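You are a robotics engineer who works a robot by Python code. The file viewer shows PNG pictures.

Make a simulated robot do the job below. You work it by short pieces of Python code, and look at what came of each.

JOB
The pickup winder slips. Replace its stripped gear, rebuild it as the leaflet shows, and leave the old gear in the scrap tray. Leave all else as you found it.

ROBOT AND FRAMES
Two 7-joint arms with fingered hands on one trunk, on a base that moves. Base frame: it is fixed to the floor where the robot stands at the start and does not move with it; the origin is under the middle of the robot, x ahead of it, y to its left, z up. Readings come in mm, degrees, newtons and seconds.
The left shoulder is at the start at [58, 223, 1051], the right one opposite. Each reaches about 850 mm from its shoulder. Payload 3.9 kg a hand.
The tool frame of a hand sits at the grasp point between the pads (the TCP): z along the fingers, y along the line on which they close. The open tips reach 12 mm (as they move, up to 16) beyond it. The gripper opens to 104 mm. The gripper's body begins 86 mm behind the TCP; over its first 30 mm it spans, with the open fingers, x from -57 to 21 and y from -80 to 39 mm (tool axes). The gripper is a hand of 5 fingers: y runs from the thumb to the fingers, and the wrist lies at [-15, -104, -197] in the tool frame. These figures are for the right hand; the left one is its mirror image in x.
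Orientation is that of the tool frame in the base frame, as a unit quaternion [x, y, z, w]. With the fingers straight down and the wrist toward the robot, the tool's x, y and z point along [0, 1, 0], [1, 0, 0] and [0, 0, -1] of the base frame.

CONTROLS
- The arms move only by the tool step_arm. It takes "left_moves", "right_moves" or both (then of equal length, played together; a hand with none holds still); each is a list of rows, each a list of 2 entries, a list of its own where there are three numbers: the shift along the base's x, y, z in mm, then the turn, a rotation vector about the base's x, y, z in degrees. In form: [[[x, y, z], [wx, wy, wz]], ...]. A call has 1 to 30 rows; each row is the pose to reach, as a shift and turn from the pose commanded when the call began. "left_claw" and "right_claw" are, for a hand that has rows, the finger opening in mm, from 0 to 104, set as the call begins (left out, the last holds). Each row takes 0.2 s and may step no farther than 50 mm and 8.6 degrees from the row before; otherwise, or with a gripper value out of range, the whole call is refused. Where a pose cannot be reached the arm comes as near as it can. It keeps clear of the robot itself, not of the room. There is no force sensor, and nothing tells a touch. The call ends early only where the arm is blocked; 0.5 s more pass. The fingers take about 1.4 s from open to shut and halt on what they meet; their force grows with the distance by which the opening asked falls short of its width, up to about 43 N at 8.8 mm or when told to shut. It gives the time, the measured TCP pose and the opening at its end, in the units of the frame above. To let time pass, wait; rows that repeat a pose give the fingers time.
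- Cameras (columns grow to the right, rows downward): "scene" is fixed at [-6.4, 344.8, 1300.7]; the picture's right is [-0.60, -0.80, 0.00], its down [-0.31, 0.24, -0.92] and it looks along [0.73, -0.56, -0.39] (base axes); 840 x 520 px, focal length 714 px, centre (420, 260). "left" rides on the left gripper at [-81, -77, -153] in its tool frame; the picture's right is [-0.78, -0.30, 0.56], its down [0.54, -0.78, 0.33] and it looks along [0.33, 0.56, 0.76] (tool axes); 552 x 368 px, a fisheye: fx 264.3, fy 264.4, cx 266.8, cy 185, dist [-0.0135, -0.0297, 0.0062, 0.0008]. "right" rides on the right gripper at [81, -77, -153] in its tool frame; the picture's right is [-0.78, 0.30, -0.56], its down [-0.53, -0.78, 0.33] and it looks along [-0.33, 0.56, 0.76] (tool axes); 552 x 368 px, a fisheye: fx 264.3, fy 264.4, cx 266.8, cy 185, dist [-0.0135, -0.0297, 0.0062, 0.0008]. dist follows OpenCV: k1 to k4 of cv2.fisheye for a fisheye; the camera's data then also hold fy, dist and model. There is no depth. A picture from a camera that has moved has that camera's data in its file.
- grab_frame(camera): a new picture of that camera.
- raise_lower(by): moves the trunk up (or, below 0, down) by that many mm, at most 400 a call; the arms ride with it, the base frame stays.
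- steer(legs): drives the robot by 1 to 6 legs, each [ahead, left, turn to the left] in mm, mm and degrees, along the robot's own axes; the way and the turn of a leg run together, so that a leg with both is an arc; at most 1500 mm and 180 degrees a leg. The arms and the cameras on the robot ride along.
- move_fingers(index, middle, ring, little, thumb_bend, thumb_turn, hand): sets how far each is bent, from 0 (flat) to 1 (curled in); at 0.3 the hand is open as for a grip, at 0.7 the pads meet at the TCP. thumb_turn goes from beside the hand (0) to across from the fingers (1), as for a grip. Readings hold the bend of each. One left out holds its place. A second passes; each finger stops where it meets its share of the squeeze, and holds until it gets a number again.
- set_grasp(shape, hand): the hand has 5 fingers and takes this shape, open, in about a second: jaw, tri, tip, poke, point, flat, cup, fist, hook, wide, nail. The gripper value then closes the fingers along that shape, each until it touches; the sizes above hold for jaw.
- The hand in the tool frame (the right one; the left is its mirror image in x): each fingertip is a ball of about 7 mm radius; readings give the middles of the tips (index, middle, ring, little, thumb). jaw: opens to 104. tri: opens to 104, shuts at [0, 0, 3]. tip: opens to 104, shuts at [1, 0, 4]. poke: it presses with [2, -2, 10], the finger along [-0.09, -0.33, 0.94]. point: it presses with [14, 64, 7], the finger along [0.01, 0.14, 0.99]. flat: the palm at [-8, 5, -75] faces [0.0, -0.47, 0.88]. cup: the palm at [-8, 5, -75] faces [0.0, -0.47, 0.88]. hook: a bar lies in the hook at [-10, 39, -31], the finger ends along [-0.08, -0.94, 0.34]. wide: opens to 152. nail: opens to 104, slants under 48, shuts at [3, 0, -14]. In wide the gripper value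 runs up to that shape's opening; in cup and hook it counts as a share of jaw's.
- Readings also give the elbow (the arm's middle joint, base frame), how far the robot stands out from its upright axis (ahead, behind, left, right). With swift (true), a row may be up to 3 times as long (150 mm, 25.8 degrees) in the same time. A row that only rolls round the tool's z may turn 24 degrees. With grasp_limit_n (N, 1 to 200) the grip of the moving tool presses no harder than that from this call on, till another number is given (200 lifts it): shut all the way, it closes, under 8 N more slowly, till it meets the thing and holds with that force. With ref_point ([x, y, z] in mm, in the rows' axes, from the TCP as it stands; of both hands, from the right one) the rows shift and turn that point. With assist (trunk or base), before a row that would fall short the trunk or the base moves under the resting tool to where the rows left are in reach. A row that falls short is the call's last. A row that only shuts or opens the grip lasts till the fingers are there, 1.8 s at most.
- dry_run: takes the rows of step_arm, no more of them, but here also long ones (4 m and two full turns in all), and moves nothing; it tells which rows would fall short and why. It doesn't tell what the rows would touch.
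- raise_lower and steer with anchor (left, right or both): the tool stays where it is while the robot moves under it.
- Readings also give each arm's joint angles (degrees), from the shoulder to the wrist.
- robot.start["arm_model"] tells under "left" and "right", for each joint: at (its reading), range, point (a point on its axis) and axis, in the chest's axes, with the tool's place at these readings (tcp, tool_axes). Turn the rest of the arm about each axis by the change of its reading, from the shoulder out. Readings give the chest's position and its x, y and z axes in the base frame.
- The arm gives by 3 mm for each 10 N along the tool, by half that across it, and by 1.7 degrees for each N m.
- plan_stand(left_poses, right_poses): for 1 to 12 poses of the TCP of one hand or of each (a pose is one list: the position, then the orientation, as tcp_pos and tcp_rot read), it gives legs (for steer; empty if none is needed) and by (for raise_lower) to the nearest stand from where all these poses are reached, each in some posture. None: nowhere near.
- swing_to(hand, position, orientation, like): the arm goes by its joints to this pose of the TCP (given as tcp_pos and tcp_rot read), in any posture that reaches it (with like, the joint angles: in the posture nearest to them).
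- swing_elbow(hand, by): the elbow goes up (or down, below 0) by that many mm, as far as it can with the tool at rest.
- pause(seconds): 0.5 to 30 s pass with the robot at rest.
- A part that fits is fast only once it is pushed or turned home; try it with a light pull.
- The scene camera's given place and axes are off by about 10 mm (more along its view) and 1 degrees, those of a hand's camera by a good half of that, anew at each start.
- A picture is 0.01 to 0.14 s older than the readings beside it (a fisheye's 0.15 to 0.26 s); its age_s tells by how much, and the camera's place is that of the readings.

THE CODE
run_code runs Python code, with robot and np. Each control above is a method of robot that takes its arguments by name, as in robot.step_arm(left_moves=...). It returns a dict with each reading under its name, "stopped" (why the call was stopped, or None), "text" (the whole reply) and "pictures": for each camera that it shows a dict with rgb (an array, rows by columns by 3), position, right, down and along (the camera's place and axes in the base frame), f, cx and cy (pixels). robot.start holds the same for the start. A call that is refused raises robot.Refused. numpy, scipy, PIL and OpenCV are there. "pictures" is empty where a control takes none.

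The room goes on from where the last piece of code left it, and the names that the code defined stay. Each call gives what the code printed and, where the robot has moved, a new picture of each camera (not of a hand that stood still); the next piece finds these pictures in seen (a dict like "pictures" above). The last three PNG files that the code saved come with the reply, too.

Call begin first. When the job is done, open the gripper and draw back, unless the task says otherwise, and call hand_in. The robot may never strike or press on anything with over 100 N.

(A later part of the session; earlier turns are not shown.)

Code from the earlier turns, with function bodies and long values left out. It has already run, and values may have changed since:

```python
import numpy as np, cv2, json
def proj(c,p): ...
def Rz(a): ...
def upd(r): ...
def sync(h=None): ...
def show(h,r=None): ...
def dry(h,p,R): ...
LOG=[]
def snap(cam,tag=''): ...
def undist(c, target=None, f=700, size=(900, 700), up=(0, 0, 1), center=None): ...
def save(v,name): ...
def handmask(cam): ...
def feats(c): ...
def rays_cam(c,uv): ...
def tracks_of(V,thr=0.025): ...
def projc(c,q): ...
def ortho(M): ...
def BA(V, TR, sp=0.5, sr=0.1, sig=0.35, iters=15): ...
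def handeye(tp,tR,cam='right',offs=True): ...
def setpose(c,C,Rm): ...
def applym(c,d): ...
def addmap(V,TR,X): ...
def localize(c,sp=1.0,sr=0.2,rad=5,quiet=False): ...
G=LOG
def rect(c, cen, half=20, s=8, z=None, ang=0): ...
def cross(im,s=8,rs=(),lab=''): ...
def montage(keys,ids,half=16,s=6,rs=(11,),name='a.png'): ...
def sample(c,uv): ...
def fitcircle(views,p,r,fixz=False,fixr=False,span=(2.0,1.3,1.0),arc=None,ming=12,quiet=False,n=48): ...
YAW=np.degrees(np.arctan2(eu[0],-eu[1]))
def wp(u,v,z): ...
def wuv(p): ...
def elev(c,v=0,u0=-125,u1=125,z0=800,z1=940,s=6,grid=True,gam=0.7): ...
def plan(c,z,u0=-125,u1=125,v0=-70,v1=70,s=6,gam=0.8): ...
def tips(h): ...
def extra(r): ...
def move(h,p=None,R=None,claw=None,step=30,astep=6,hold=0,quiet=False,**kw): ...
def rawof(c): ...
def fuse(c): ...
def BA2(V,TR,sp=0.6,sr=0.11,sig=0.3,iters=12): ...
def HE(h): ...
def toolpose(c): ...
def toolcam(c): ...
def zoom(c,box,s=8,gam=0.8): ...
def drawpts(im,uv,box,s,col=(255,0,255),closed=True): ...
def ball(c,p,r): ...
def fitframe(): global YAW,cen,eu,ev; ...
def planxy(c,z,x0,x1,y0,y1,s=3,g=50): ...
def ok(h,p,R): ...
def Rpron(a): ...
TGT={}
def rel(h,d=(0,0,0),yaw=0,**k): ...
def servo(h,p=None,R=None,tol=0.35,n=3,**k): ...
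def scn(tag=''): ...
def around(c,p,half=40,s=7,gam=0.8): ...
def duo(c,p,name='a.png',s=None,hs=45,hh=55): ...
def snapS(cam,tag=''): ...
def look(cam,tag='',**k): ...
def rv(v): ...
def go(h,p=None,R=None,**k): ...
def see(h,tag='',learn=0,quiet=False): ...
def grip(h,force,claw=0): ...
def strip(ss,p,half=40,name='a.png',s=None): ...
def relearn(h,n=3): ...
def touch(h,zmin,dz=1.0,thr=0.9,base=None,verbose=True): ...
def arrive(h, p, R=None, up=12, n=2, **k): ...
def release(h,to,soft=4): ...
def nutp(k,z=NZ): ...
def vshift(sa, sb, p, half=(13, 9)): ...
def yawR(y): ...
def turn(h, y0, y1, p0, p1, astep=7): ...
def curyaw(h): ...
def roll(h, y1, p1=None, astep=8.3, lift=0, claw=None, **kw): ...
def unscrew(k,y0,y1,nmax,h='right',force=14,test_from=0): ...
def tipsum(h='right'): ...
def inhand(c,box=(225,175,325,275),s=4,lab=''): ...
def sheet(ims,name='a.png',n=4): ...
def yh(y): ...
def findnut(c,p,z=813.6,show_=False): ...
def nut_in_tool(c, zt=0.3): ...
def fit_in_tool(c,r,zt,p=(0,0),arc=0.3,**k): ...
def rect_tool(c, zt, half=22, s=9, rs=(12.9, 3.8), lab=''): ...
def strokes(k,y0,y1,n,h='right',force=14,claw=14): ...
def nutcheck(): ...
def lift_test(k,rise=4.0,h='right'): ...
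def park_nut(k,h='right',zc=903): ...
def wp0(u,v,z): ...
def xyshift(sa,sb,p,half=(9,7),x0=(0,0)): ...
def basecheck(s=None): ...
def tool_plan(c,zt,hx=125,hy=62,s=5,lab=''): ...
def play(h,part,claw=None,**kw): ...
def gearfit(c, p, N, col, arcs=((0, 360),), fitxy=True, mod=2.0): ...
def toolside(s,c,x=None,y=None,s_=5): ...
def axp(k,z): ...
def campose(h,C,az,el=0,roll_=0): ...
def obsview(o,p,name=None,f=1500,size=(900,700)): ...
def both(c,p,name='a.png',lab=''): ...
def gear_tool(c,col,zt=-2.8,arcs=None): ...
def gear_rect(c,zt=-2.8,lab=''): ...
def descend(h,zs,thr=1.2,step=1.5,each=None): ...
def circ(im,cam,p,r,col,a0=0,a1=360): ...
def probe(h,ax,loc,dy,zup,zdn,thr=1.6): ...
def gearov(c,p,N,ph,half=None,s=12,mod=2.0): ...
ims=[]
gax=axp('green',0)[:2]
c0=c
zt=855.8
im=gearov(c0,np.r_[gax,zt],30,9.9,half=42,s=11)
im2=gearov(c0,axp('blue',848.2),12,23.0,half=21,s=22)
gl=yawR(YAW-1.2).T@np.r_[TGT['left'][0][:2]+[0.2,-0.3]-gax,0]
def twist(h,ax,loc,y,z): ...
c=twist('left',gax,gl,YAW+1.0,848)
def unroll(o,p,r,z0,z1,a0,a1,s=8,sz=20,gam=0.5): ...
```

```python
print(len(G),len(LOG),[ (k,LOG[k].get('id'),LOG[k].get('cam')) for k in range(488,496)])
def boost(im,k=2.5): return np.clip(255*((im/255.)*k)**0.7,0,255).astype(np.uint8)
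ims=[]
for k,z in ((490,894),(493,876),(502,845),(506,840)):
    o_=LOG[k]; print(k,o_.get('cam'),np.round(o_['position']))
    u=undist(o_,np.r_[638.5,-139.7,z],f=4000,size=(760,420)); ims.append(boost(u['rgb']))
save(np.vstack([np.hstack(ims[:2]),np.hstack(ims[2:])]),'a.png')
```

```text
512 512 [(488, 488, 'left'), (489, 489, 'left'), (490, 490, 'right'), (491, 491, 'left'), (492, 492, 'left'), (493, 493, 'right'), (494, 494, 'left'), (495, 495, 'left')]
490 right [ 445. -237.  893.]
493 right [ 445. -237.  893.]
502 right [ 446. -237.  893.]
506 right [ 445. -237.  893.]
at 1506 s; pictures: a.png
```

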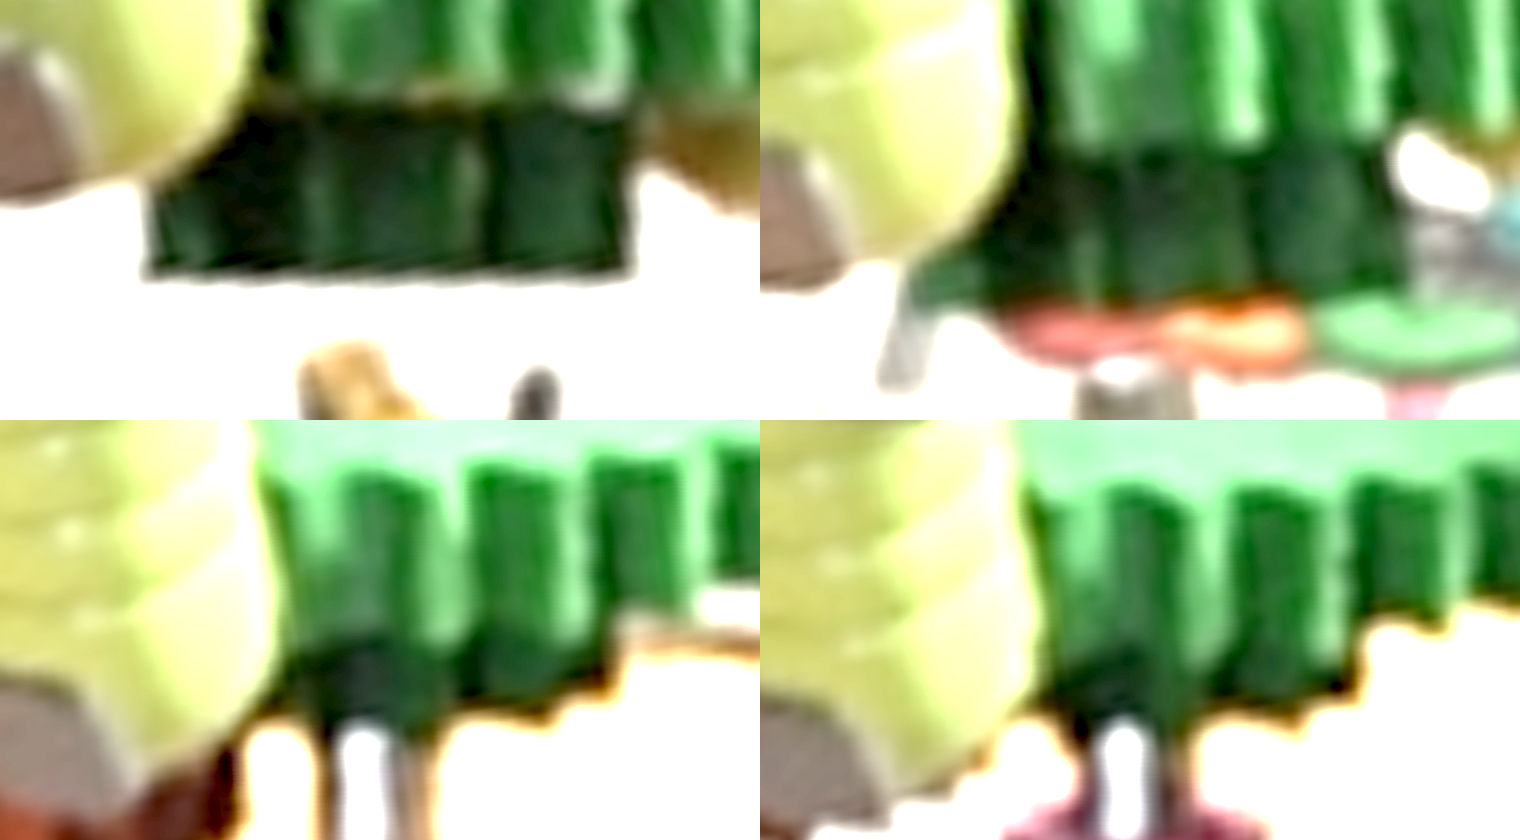

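```python
c=twist('left',gax,gl,YAW+1.0,854.5)
print(gearfit(c,np.r_[gax,c['P'][2]+4.5],30,'green',arcs=((0,40),(200,260),(290,360))),gearfit(c,axp('blue',848.2),12,'blue',arcs=((150,330),)))
c=twist('left',gax,gl,YAW+10.8,854.5)
print(gearfit(c,np.r_[gax,c['P'][2]+4.5],30,'green',arcs=((0,40),(200,260),(290,360))),gearfit(c,axp('blue',848.2),12,'blue',arcs=((150,330),)))
c=twist('left',gax,gl,YAW+10.8,850)
c=twist('left',gax,gl,YAW+10.8,847.5)
o,a,b=both(c,axp('green',850))
```

```text
yaw 1.0 z 854.5 res [0.2, 0.6, -0.5] true z 854.0 [[-9.9, 35.0, 3.7], [8.7, 36.2, 3.9], [-0.9, -34.4, 2.4]]
[ 637.7 -140.8   11.4] [ 641.9 -182.7   22.2]
yaw 10.8 z 854.5 res [-0.0, 0.6, 0.2] true z 854.7 [[-9.9, 35.0, 3.7], [8.7, 36.2, 3.9], [-0.9, -34.4, 2.4]]
[ 638.4 -140.7    9.1] [ 641.6 -182.9   22.7]
yaw 10.8 z 850 res [0.2, 0.5, 0.7] true z 850.7 [[-9.9, 35.0, 3.7], [8.7, 36.2, 3.9], [-1.1, -33.7, 2.2]]
yaw 10.8 z 847.5 res [0.6, 0.8, 0.6] true z 848.1 [[-8.5, 33.5, 4.1], [9.2, 34.0, 3.7], [-0.6, -33.8, 3.0]]
at 1511 s; pictures: scene, left, a.png
```

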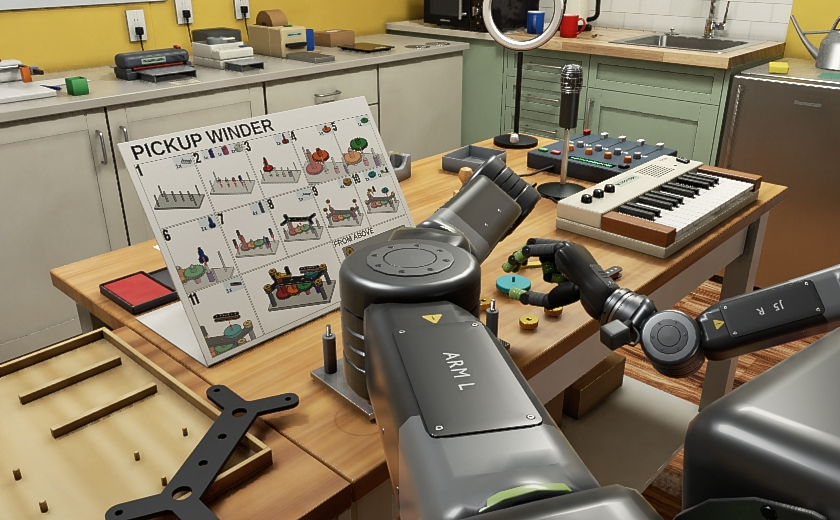

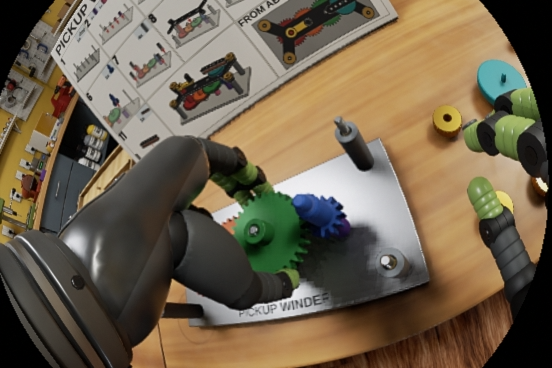

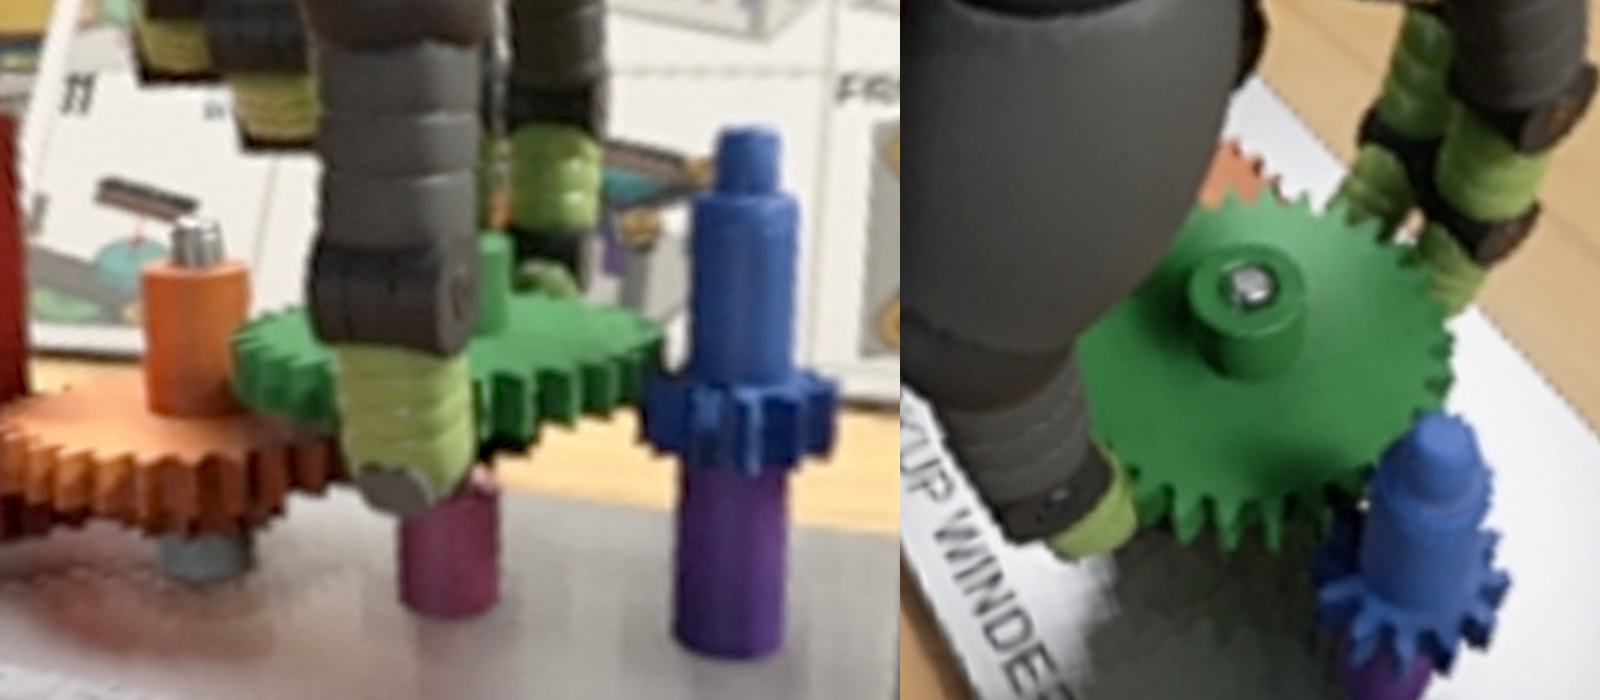

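```python
okk,c=descend('left',[845.5,843.5,842],thr=1.7,step=2)
o,a,b=both(c,axp('green',850))
print(c['tips'])
```

```text
z 845.5: [0.4, -0.1, 0.1]; z 843.5: [0.2, 0.1, 0.8]; z 842: [-0.0, 0.0, 1.1]; 
[[ -8.8  34.6   4.3]
 [  9.2  34.    3.7]
 [ 24.8  -4.1 -64.9]
 [ 36.5  -6.  -71.3]
 [ -0.5 -33.3   2.5]]
at 1515 s; pictures: scene, left, a.png
```

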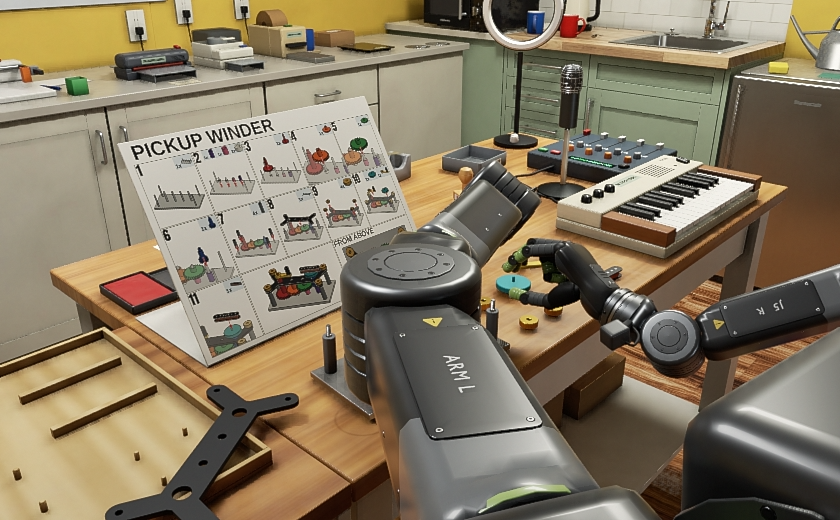

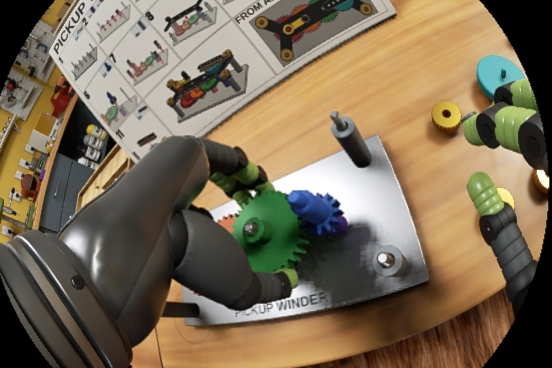

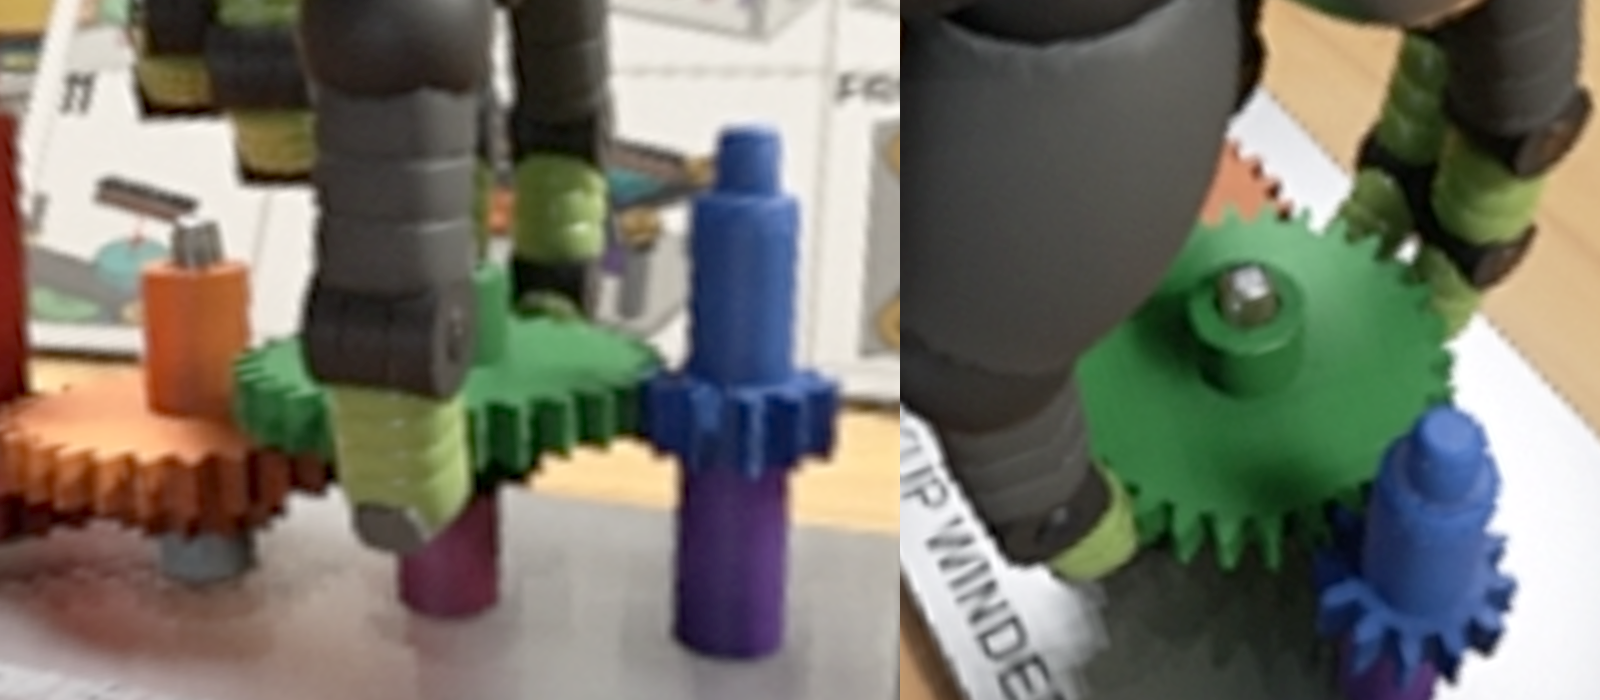

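```python
o0=o
c=twist('left',gax,gl,YAW+4.5,842.2); o1,a1,b1=both(c,axp('green',850),name=None)
go('left',claw=62); go('left',claw=70); c=see('left')
rel('left',[0,0,15],step=5); rel('left',[0,0,65],step=12); c=see('left')
o,a,b=both(c,axp('green',850))
print('green',gearfit(c,axp('green',848.3),30,'green',arcs=((0,60),(170,250),(290,360))),'blue',gearfit(c,axp('blue',848.2),12,'blue',arcs=((150,330),)))
save(np.hstack([obsview(o0,axp('green',850)),a1]),'b.png')
```

```text
yaw 4.5 z 842.2 res [-0.0, 0.2, -0.2] true z 842.0 [[-8.8, 34.5, 4.4], [8.5, 35.6, 4.2], [-0.5, -32.7, 3.6]]
see left 523  tool [638.3, -139.4, 842.6] off tgt [0.2, 0.1, 0.4] [-0.2, -0.2, 0.2] gap 67.2 tips [[-9.2, 42.4, 3.7], [9.0, 41.6, 3.4], [0.0, -42.4, 3.0]]
see left 524  tool [637.8, -139.6, 922.5] off tgt [-0.4, -0.1, 0.3] [-0.2, -0.3, 0.2] gap 67.2 tips [[-9.2, 42.4, 3.7], [9.0, 41.6, 3.4], [0.0, -42.4, 3.0]]
green [ 637.2 -140.9    2.5] blue [ 640.9 -183.1    9.3]
at 1524 s; pictures: scene, left, a.png, b.png
```

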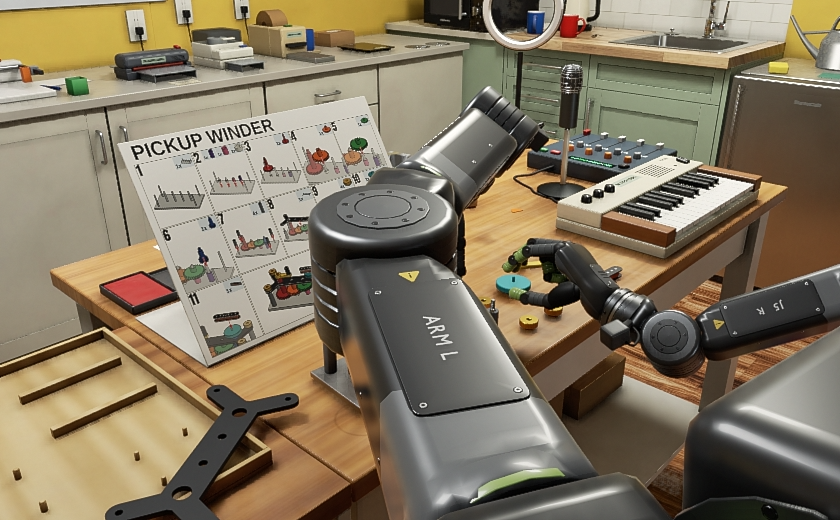

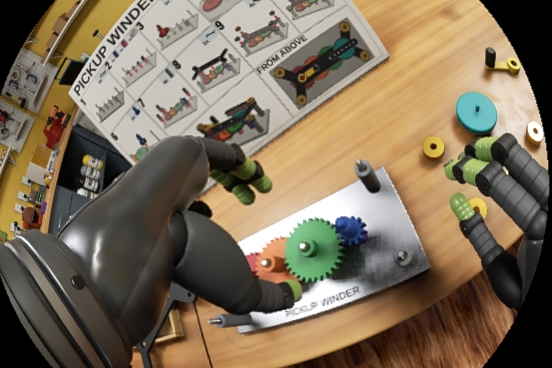

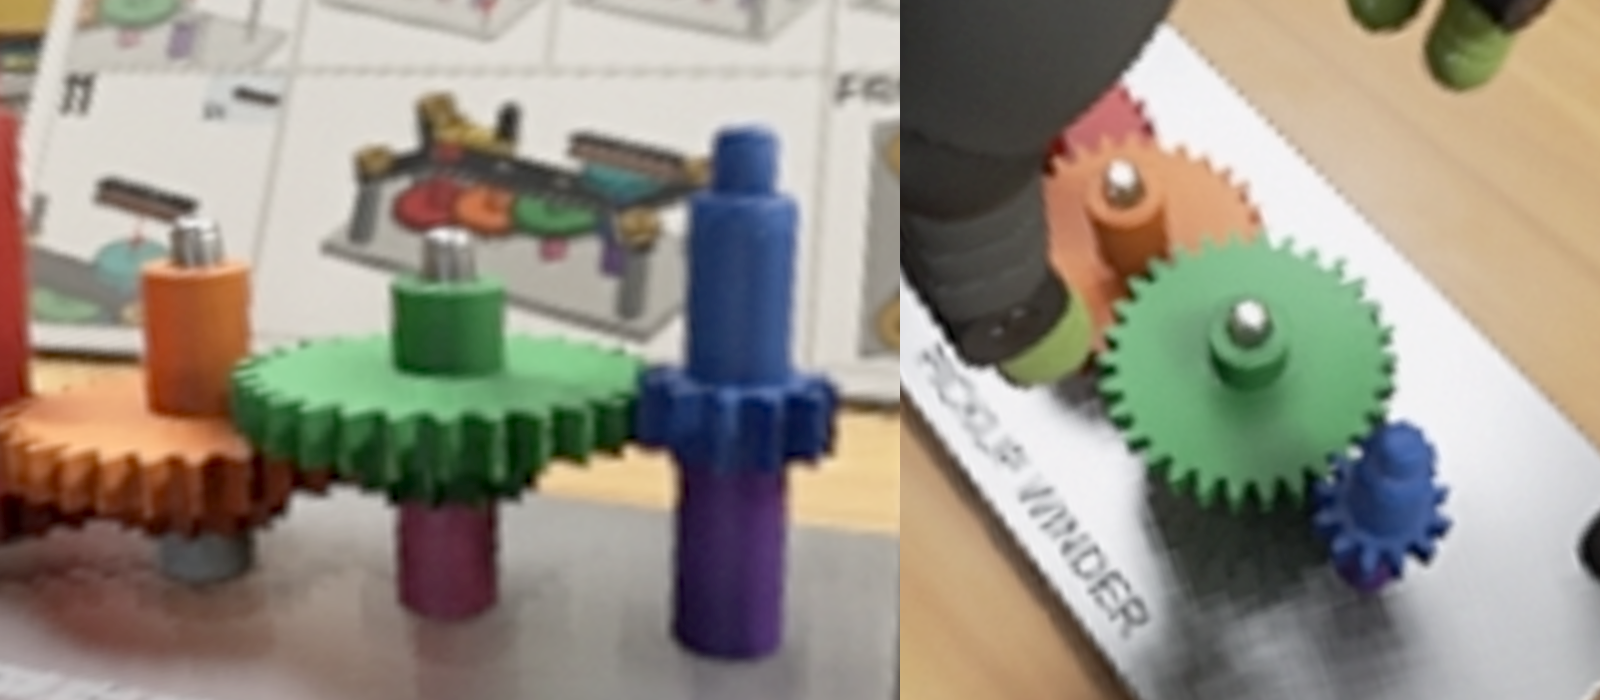

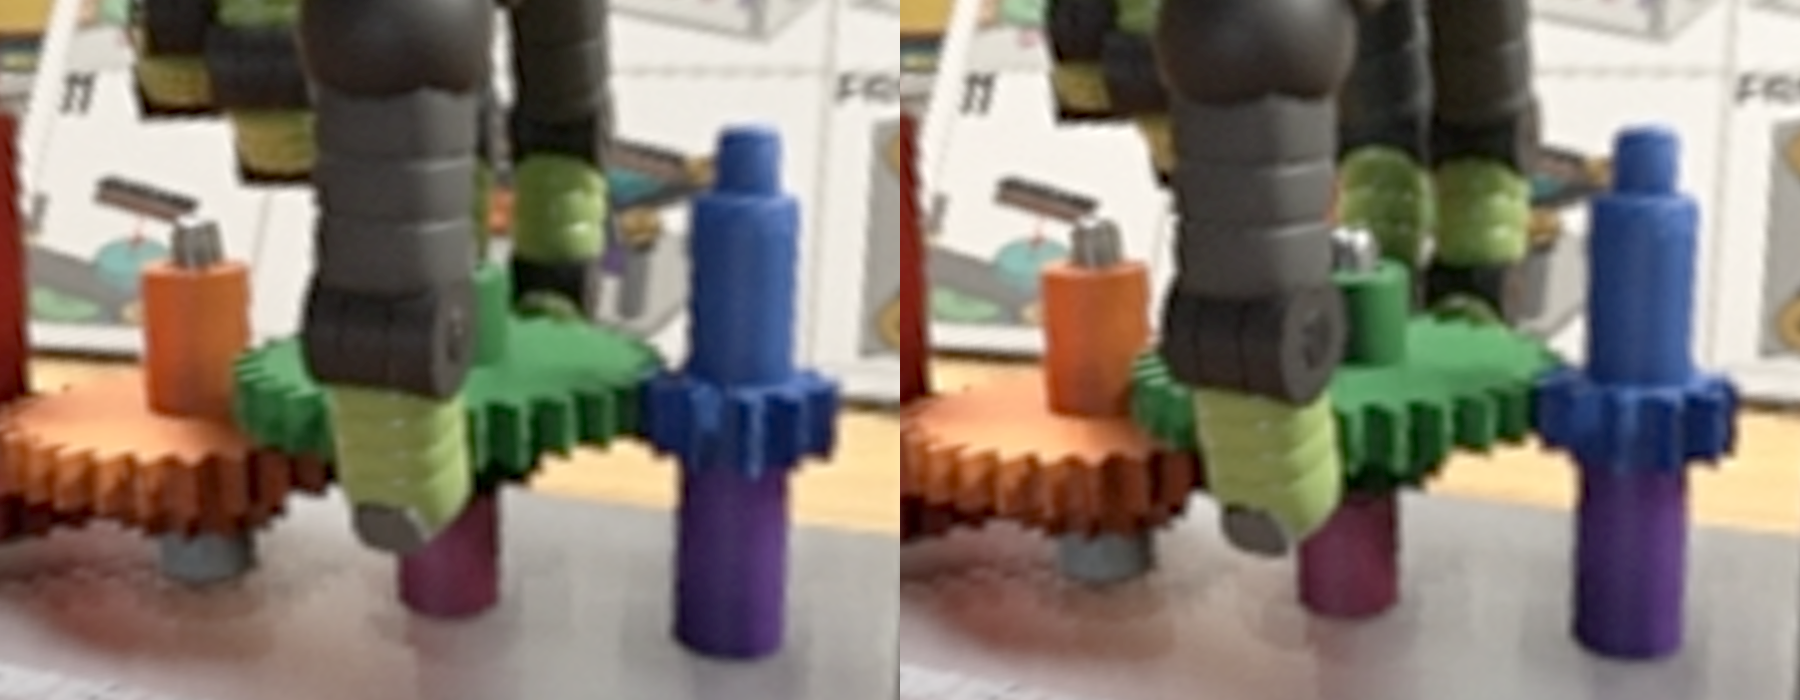

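```python
rel('left',[0,0,20]); go('left',[595.5,163,940],yawR(42),claw=60); c1=see('left',learn=0.5)
go('left',[595.5,163,890]); c2=see('left',learn=0.5)
im=planxy(c2,825.5,490,720,50,280,s=4,g=20); s_=scn(); im2=planxy(s_,825.5,490,720,50,280,s=4,g=20)
save(np.hstack([im,im2]),'a.png')
```

```text
see left 526  tool [594.9, 162.7, 939.9] off tgt [-0.6, -0.3, -0.1] [0.0, -0.2, 0.1] gap 58.7 tips [[-8.8, 37.8, 3.4], [9.2, 36.0, 3.1], [0.3, -37.0, 3.4]]
see left 527  tool [595.3, 163.3, 890.6] off tgt [-0.2, 0.3, 0.6] [0.2, 0.0, 0.1] gap 58.7 tips [[-8.8, 37.8, 3.4], [9.2, 36.0, 3.1], [0.3, -37.0, 3.4]]
at 1529 s; pictures: scene, left, a.png
```

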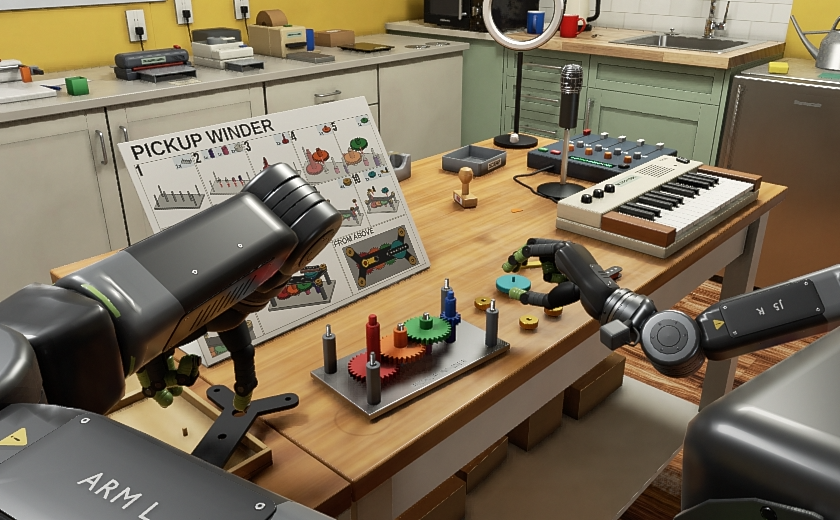

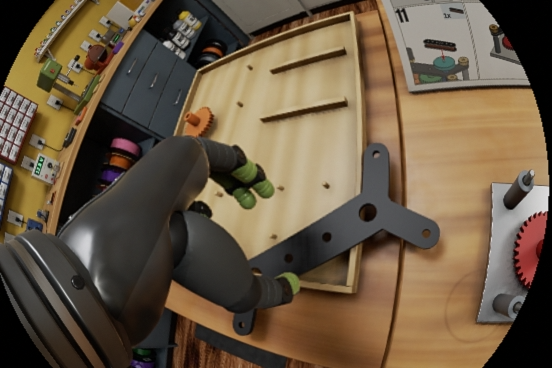

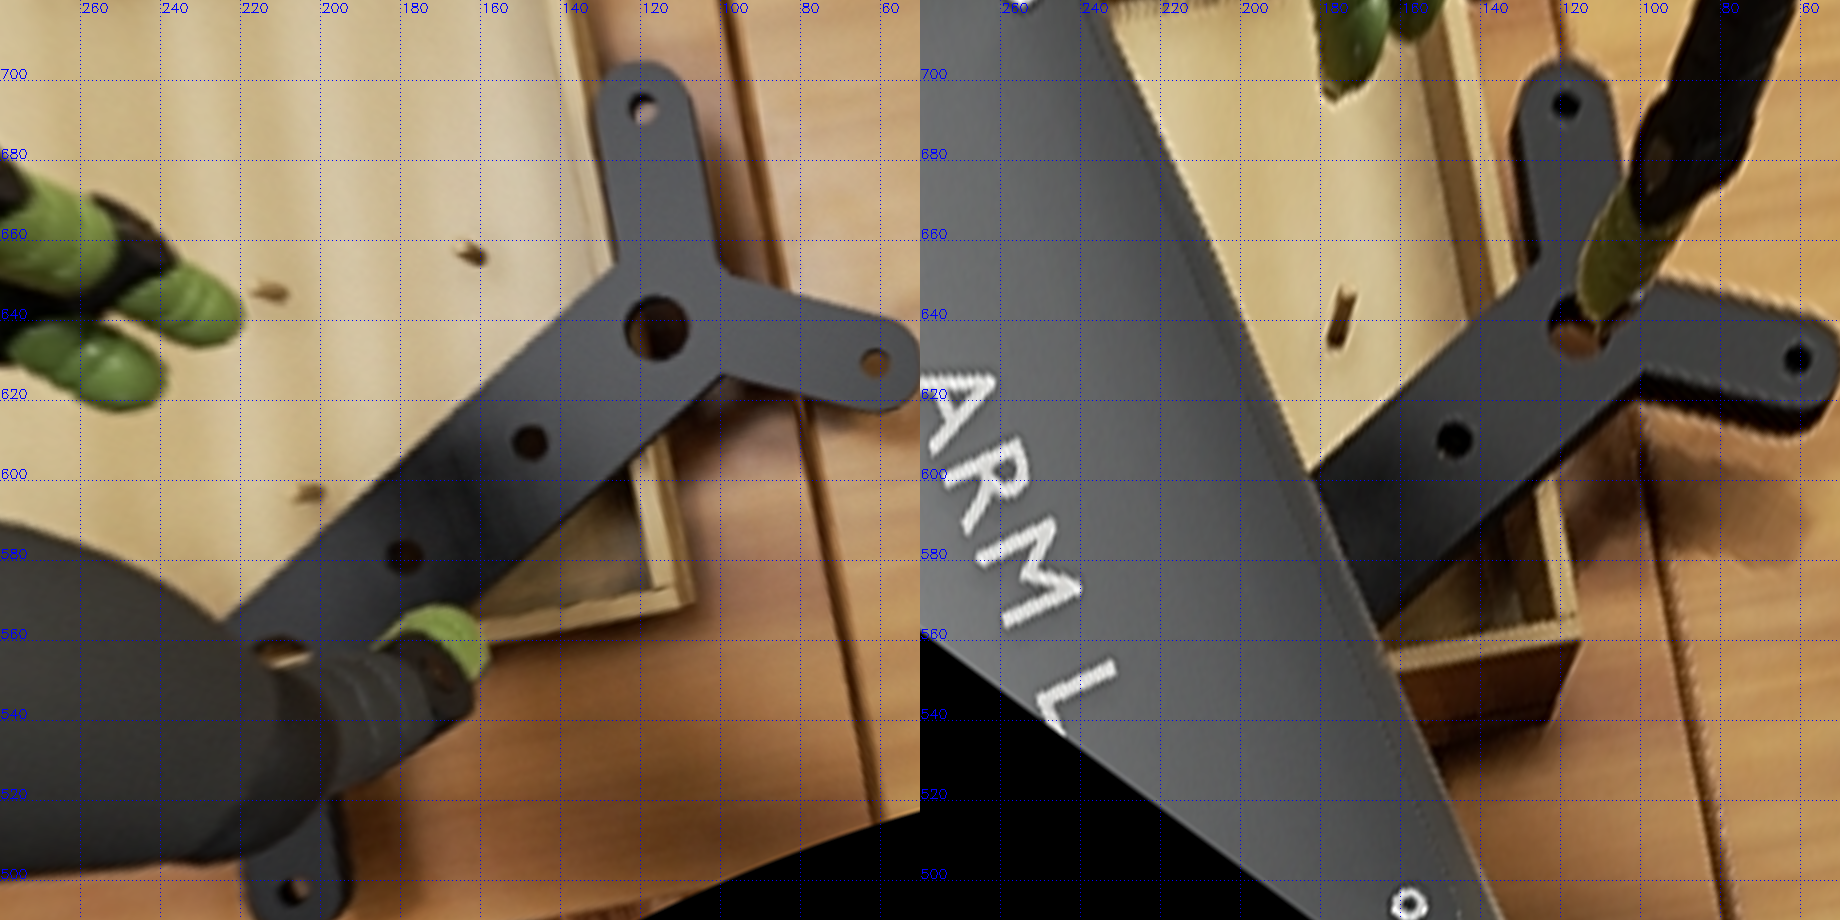

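```python
H={}
for k,p,r in (('sB',(693,119.5),3.6),('sF',(629.5,61),3.6),('blue',(638,116),8.2),('green',(609.5,147.5),4.5),('orange',(581,178.5),4.5),('sLF',(497,206),3.6)):
    try:
        H[k]=fitcircle([c1,c2],np.r_[p,825.5],r,fixz=True); 
    except Exception as e: print(k,e)
UV={'sB':(97.8,43),'sF':(97.8,-43),'blue':(63.6,0),'green':(21.3,0),'orange':(-21.3,0),'sLF':(-97.8,-43)}
def rigid(A,B):
    A=np.array(A,float);B=np.array(B,float); a=A.mean(0);b=B.mean(0); M=(B-b).T@(A-a); th=np.arctan2(M[1,0]-M[0,1],M[0,0]+M[1,1]); R=np.array([[np.cos(th),-np.sin(th)],[np.sin(th),np.cos(th)]])
    t=b-R@a; return t,np.degrees(th),B-(A@R.T+t)
ks=list(H); t,th,res=rigid([(UV[k][1],-UV[k][0]) for k in ks],[H[k][:2] for k in ks]); print(t,th,res)
BR=(t,th)
print({k:np.round(wuv(nutp(k,870)),2).tolist() for k in ('nFR','nBR','nFL','nBL')})
im=planxy(c2,819.5,540,640,100,200,s=9,g=10)
for v in (-25.75,-28.5,-31):
    q=t+Rz(th)[:2,:2]@[v,-3]; cv2.circle(im,(int((200-q[1])*9),int((640-q[0])*9)),63,(255,255,0),1)
save(im,'a.png')
```

```text
circle [691.85, 118.82, 825.5, 2.5] n 96 mad 0.19
circle [629.41, 61.29, 825.5, 3.71] n 96 mad 0.1
circle [637.81, 116.05, 825.5, 8.16] n 96 mad 0.1
circle [609.25, 147.51, 825.5, 4.43] n 96 mad 0.19
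circle [580.61, 178.96, 825.5, 4.52] n 96 mad 0.18
circle [496.93, 206.84, 825.5, 3.63] n 91 mad 0.19
[594.9 163. ] 42.17060592314271 [[-0.6 -0.6]
 [ 0.7 -0.3]
 [ 0.2  0.2]
 [ 0.1  0.3]
 [ 0.   0.2]
 [-0.4  0.2]]
{'nFR': [97.84, -42.99, 870.0], 'nBR': [97.82, 42.99, 870.0], 'nFL': [-97.86, -42.87, 870.0], 'nBL': [-97.8, 42.87, 870.0]}
at 1529 s; pictures: a.png
```

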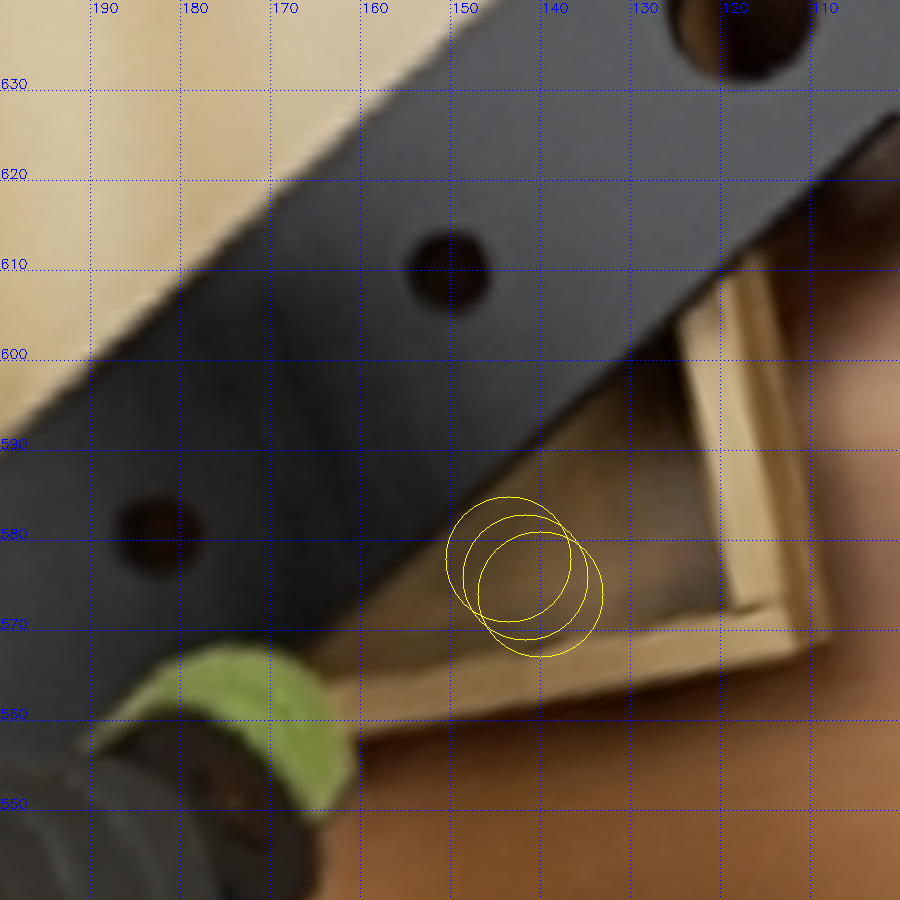

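```python
th=42.2; t=np.array([595.05,163.15]); Rb=yawR(th); eb=Rz(th)@[1,0,0]; ub=Rz(th)@[0,-1,0]
go('left',claw=45); c=see('left',quiet=True); tp=c['tips']; print(tp)
v0=-27.9-tp[4][1]
pb=np.r_[t,0]+4*ub+v0*eb
c=arrive('left',pb+[0,0,838],Rb,up=10)
okk,c=descend('left',[832,828,825,822.3],thr=1.4,step=2)
s_=duo(c,np.r_[t,823],hs=60,hh=60)
```

```text
[[ -8.5  27.6   3.3]
 [  7.7  28.5   3.2]
 [ 24.7  -6.5 -54.3]
 [ 35.8  -7.4 -62. ]
 [ -0.4 -28.6   3. ]]
see left 532  tool [597.8, 161.0, 838.8] off tgt [-0.4, 0.4, 0.8] [0.2, 0.0, -0.1] gap 43.3 tips [[-7.9, 29.1, 3.1], [9.0, 29.9, 4.1], [0.1, -29.8, 3.5]]
z 832: [-0.3, 0.4, 0.8]; z 828: [-0.2, -0.2, -0.1]; z 825: [-0.3, 0.0, 0.5]; z 822.3: [0.1, 0.5, -0.0];
at 1540 s; pictures: scene, left, a.png
```

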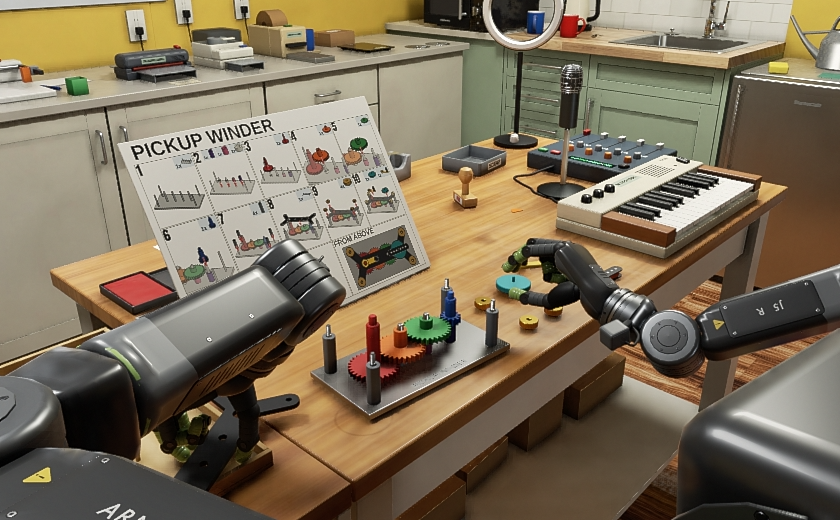

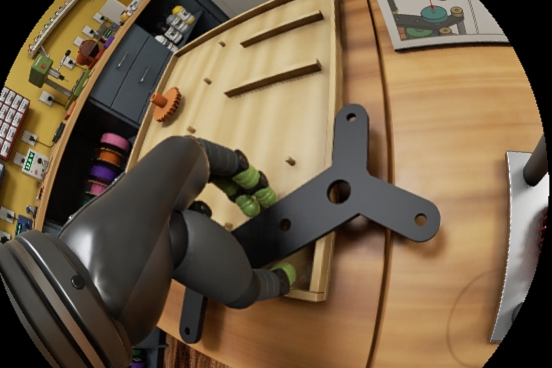

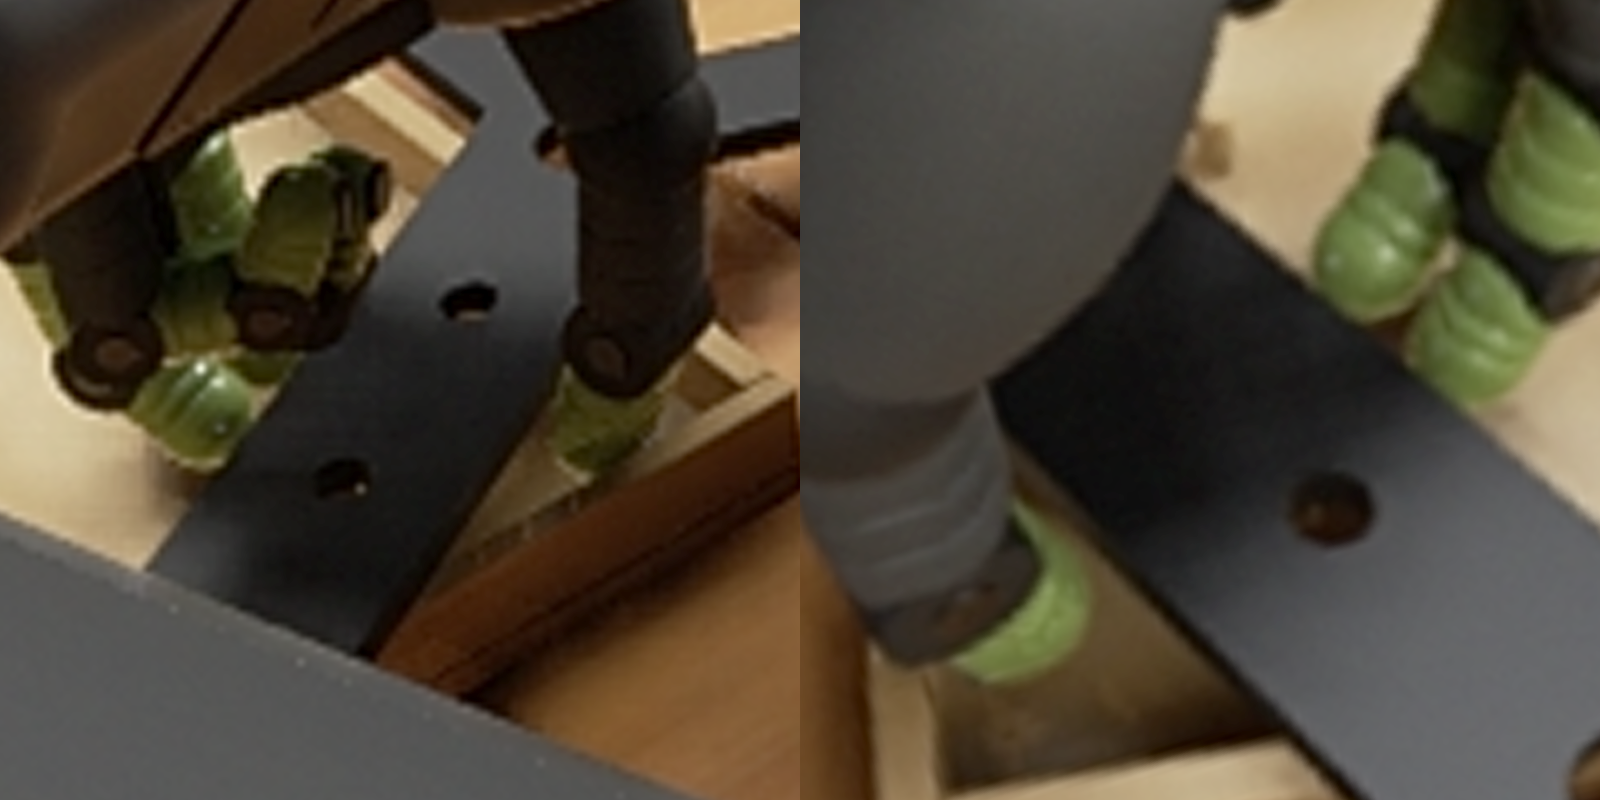

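```python
go('left',np.r_[t,822.6]+4*ub); go('left',claw=38); c=see('left'); go('left',claw=25,grasp_limit_n=26); c=see('left'); cb0=c
rel('left',[0,0,3],step=1.5); rel('left',[0,0,3],step=1.5); c=see('left'); cb1=c
upd(robot.pause(seconds=2)); c=see('left'); cb2=c
def bplan(c,zt,u0=-4):
    im=rect(nut_in_tool(c),[0,0,-zt],(62,125),6,ang=-90); return im
ims=[tool_plan(x,-3.0) for x in (cb0,cb2)]
save(np.vstack(ims),'b.png'); s_=duo(c,np.r_[t,828],hs=110,hh=80)
```

```text
see left 538  tool [597.8, 160.0, 822.5] off tgt [0.0, -0.2, -0.1] [0.2, 0.0, -0.1] gap 37.7 tips [[-7.7, 26.2, 4.0], [9.9, 26.1, 3.9], [0.1, -27.0, 2.9]]
see left 539  tool [597.1, 160.1, 823.0] off tgt [-0.6, -0.1, 0.4] [0.3, 0.1, -0.0] gap 18.3 tips [[-7.9, 14.8, 1.3], [9.4, 8.4, 0.5], [-0.3, -8.5, 0.1]]
see left 540  tool [598.0, 160.2, 829.1] off tgt [0.3, 0.0, 0.5] [0.0, -0.2, 0.0] gap 15.5 tips [[-8.3, 16.0, 4.1], [8.5, 12.8, 3.0], [-0.5, -14.7, 2.5]]
see left 541  tool [598.1, 160.1, 828.8] off tgt [0.4, -0.1, 0.2] [0.0, -0.3, 0.0] gap 15.5 tips [[-8.3, 16.0, 4.1], [8.5, 12.8, 3.0], [-0.5, -14.7, 2.5]]
at 1549 s; pictures: scene, left, b.png, a.png
```

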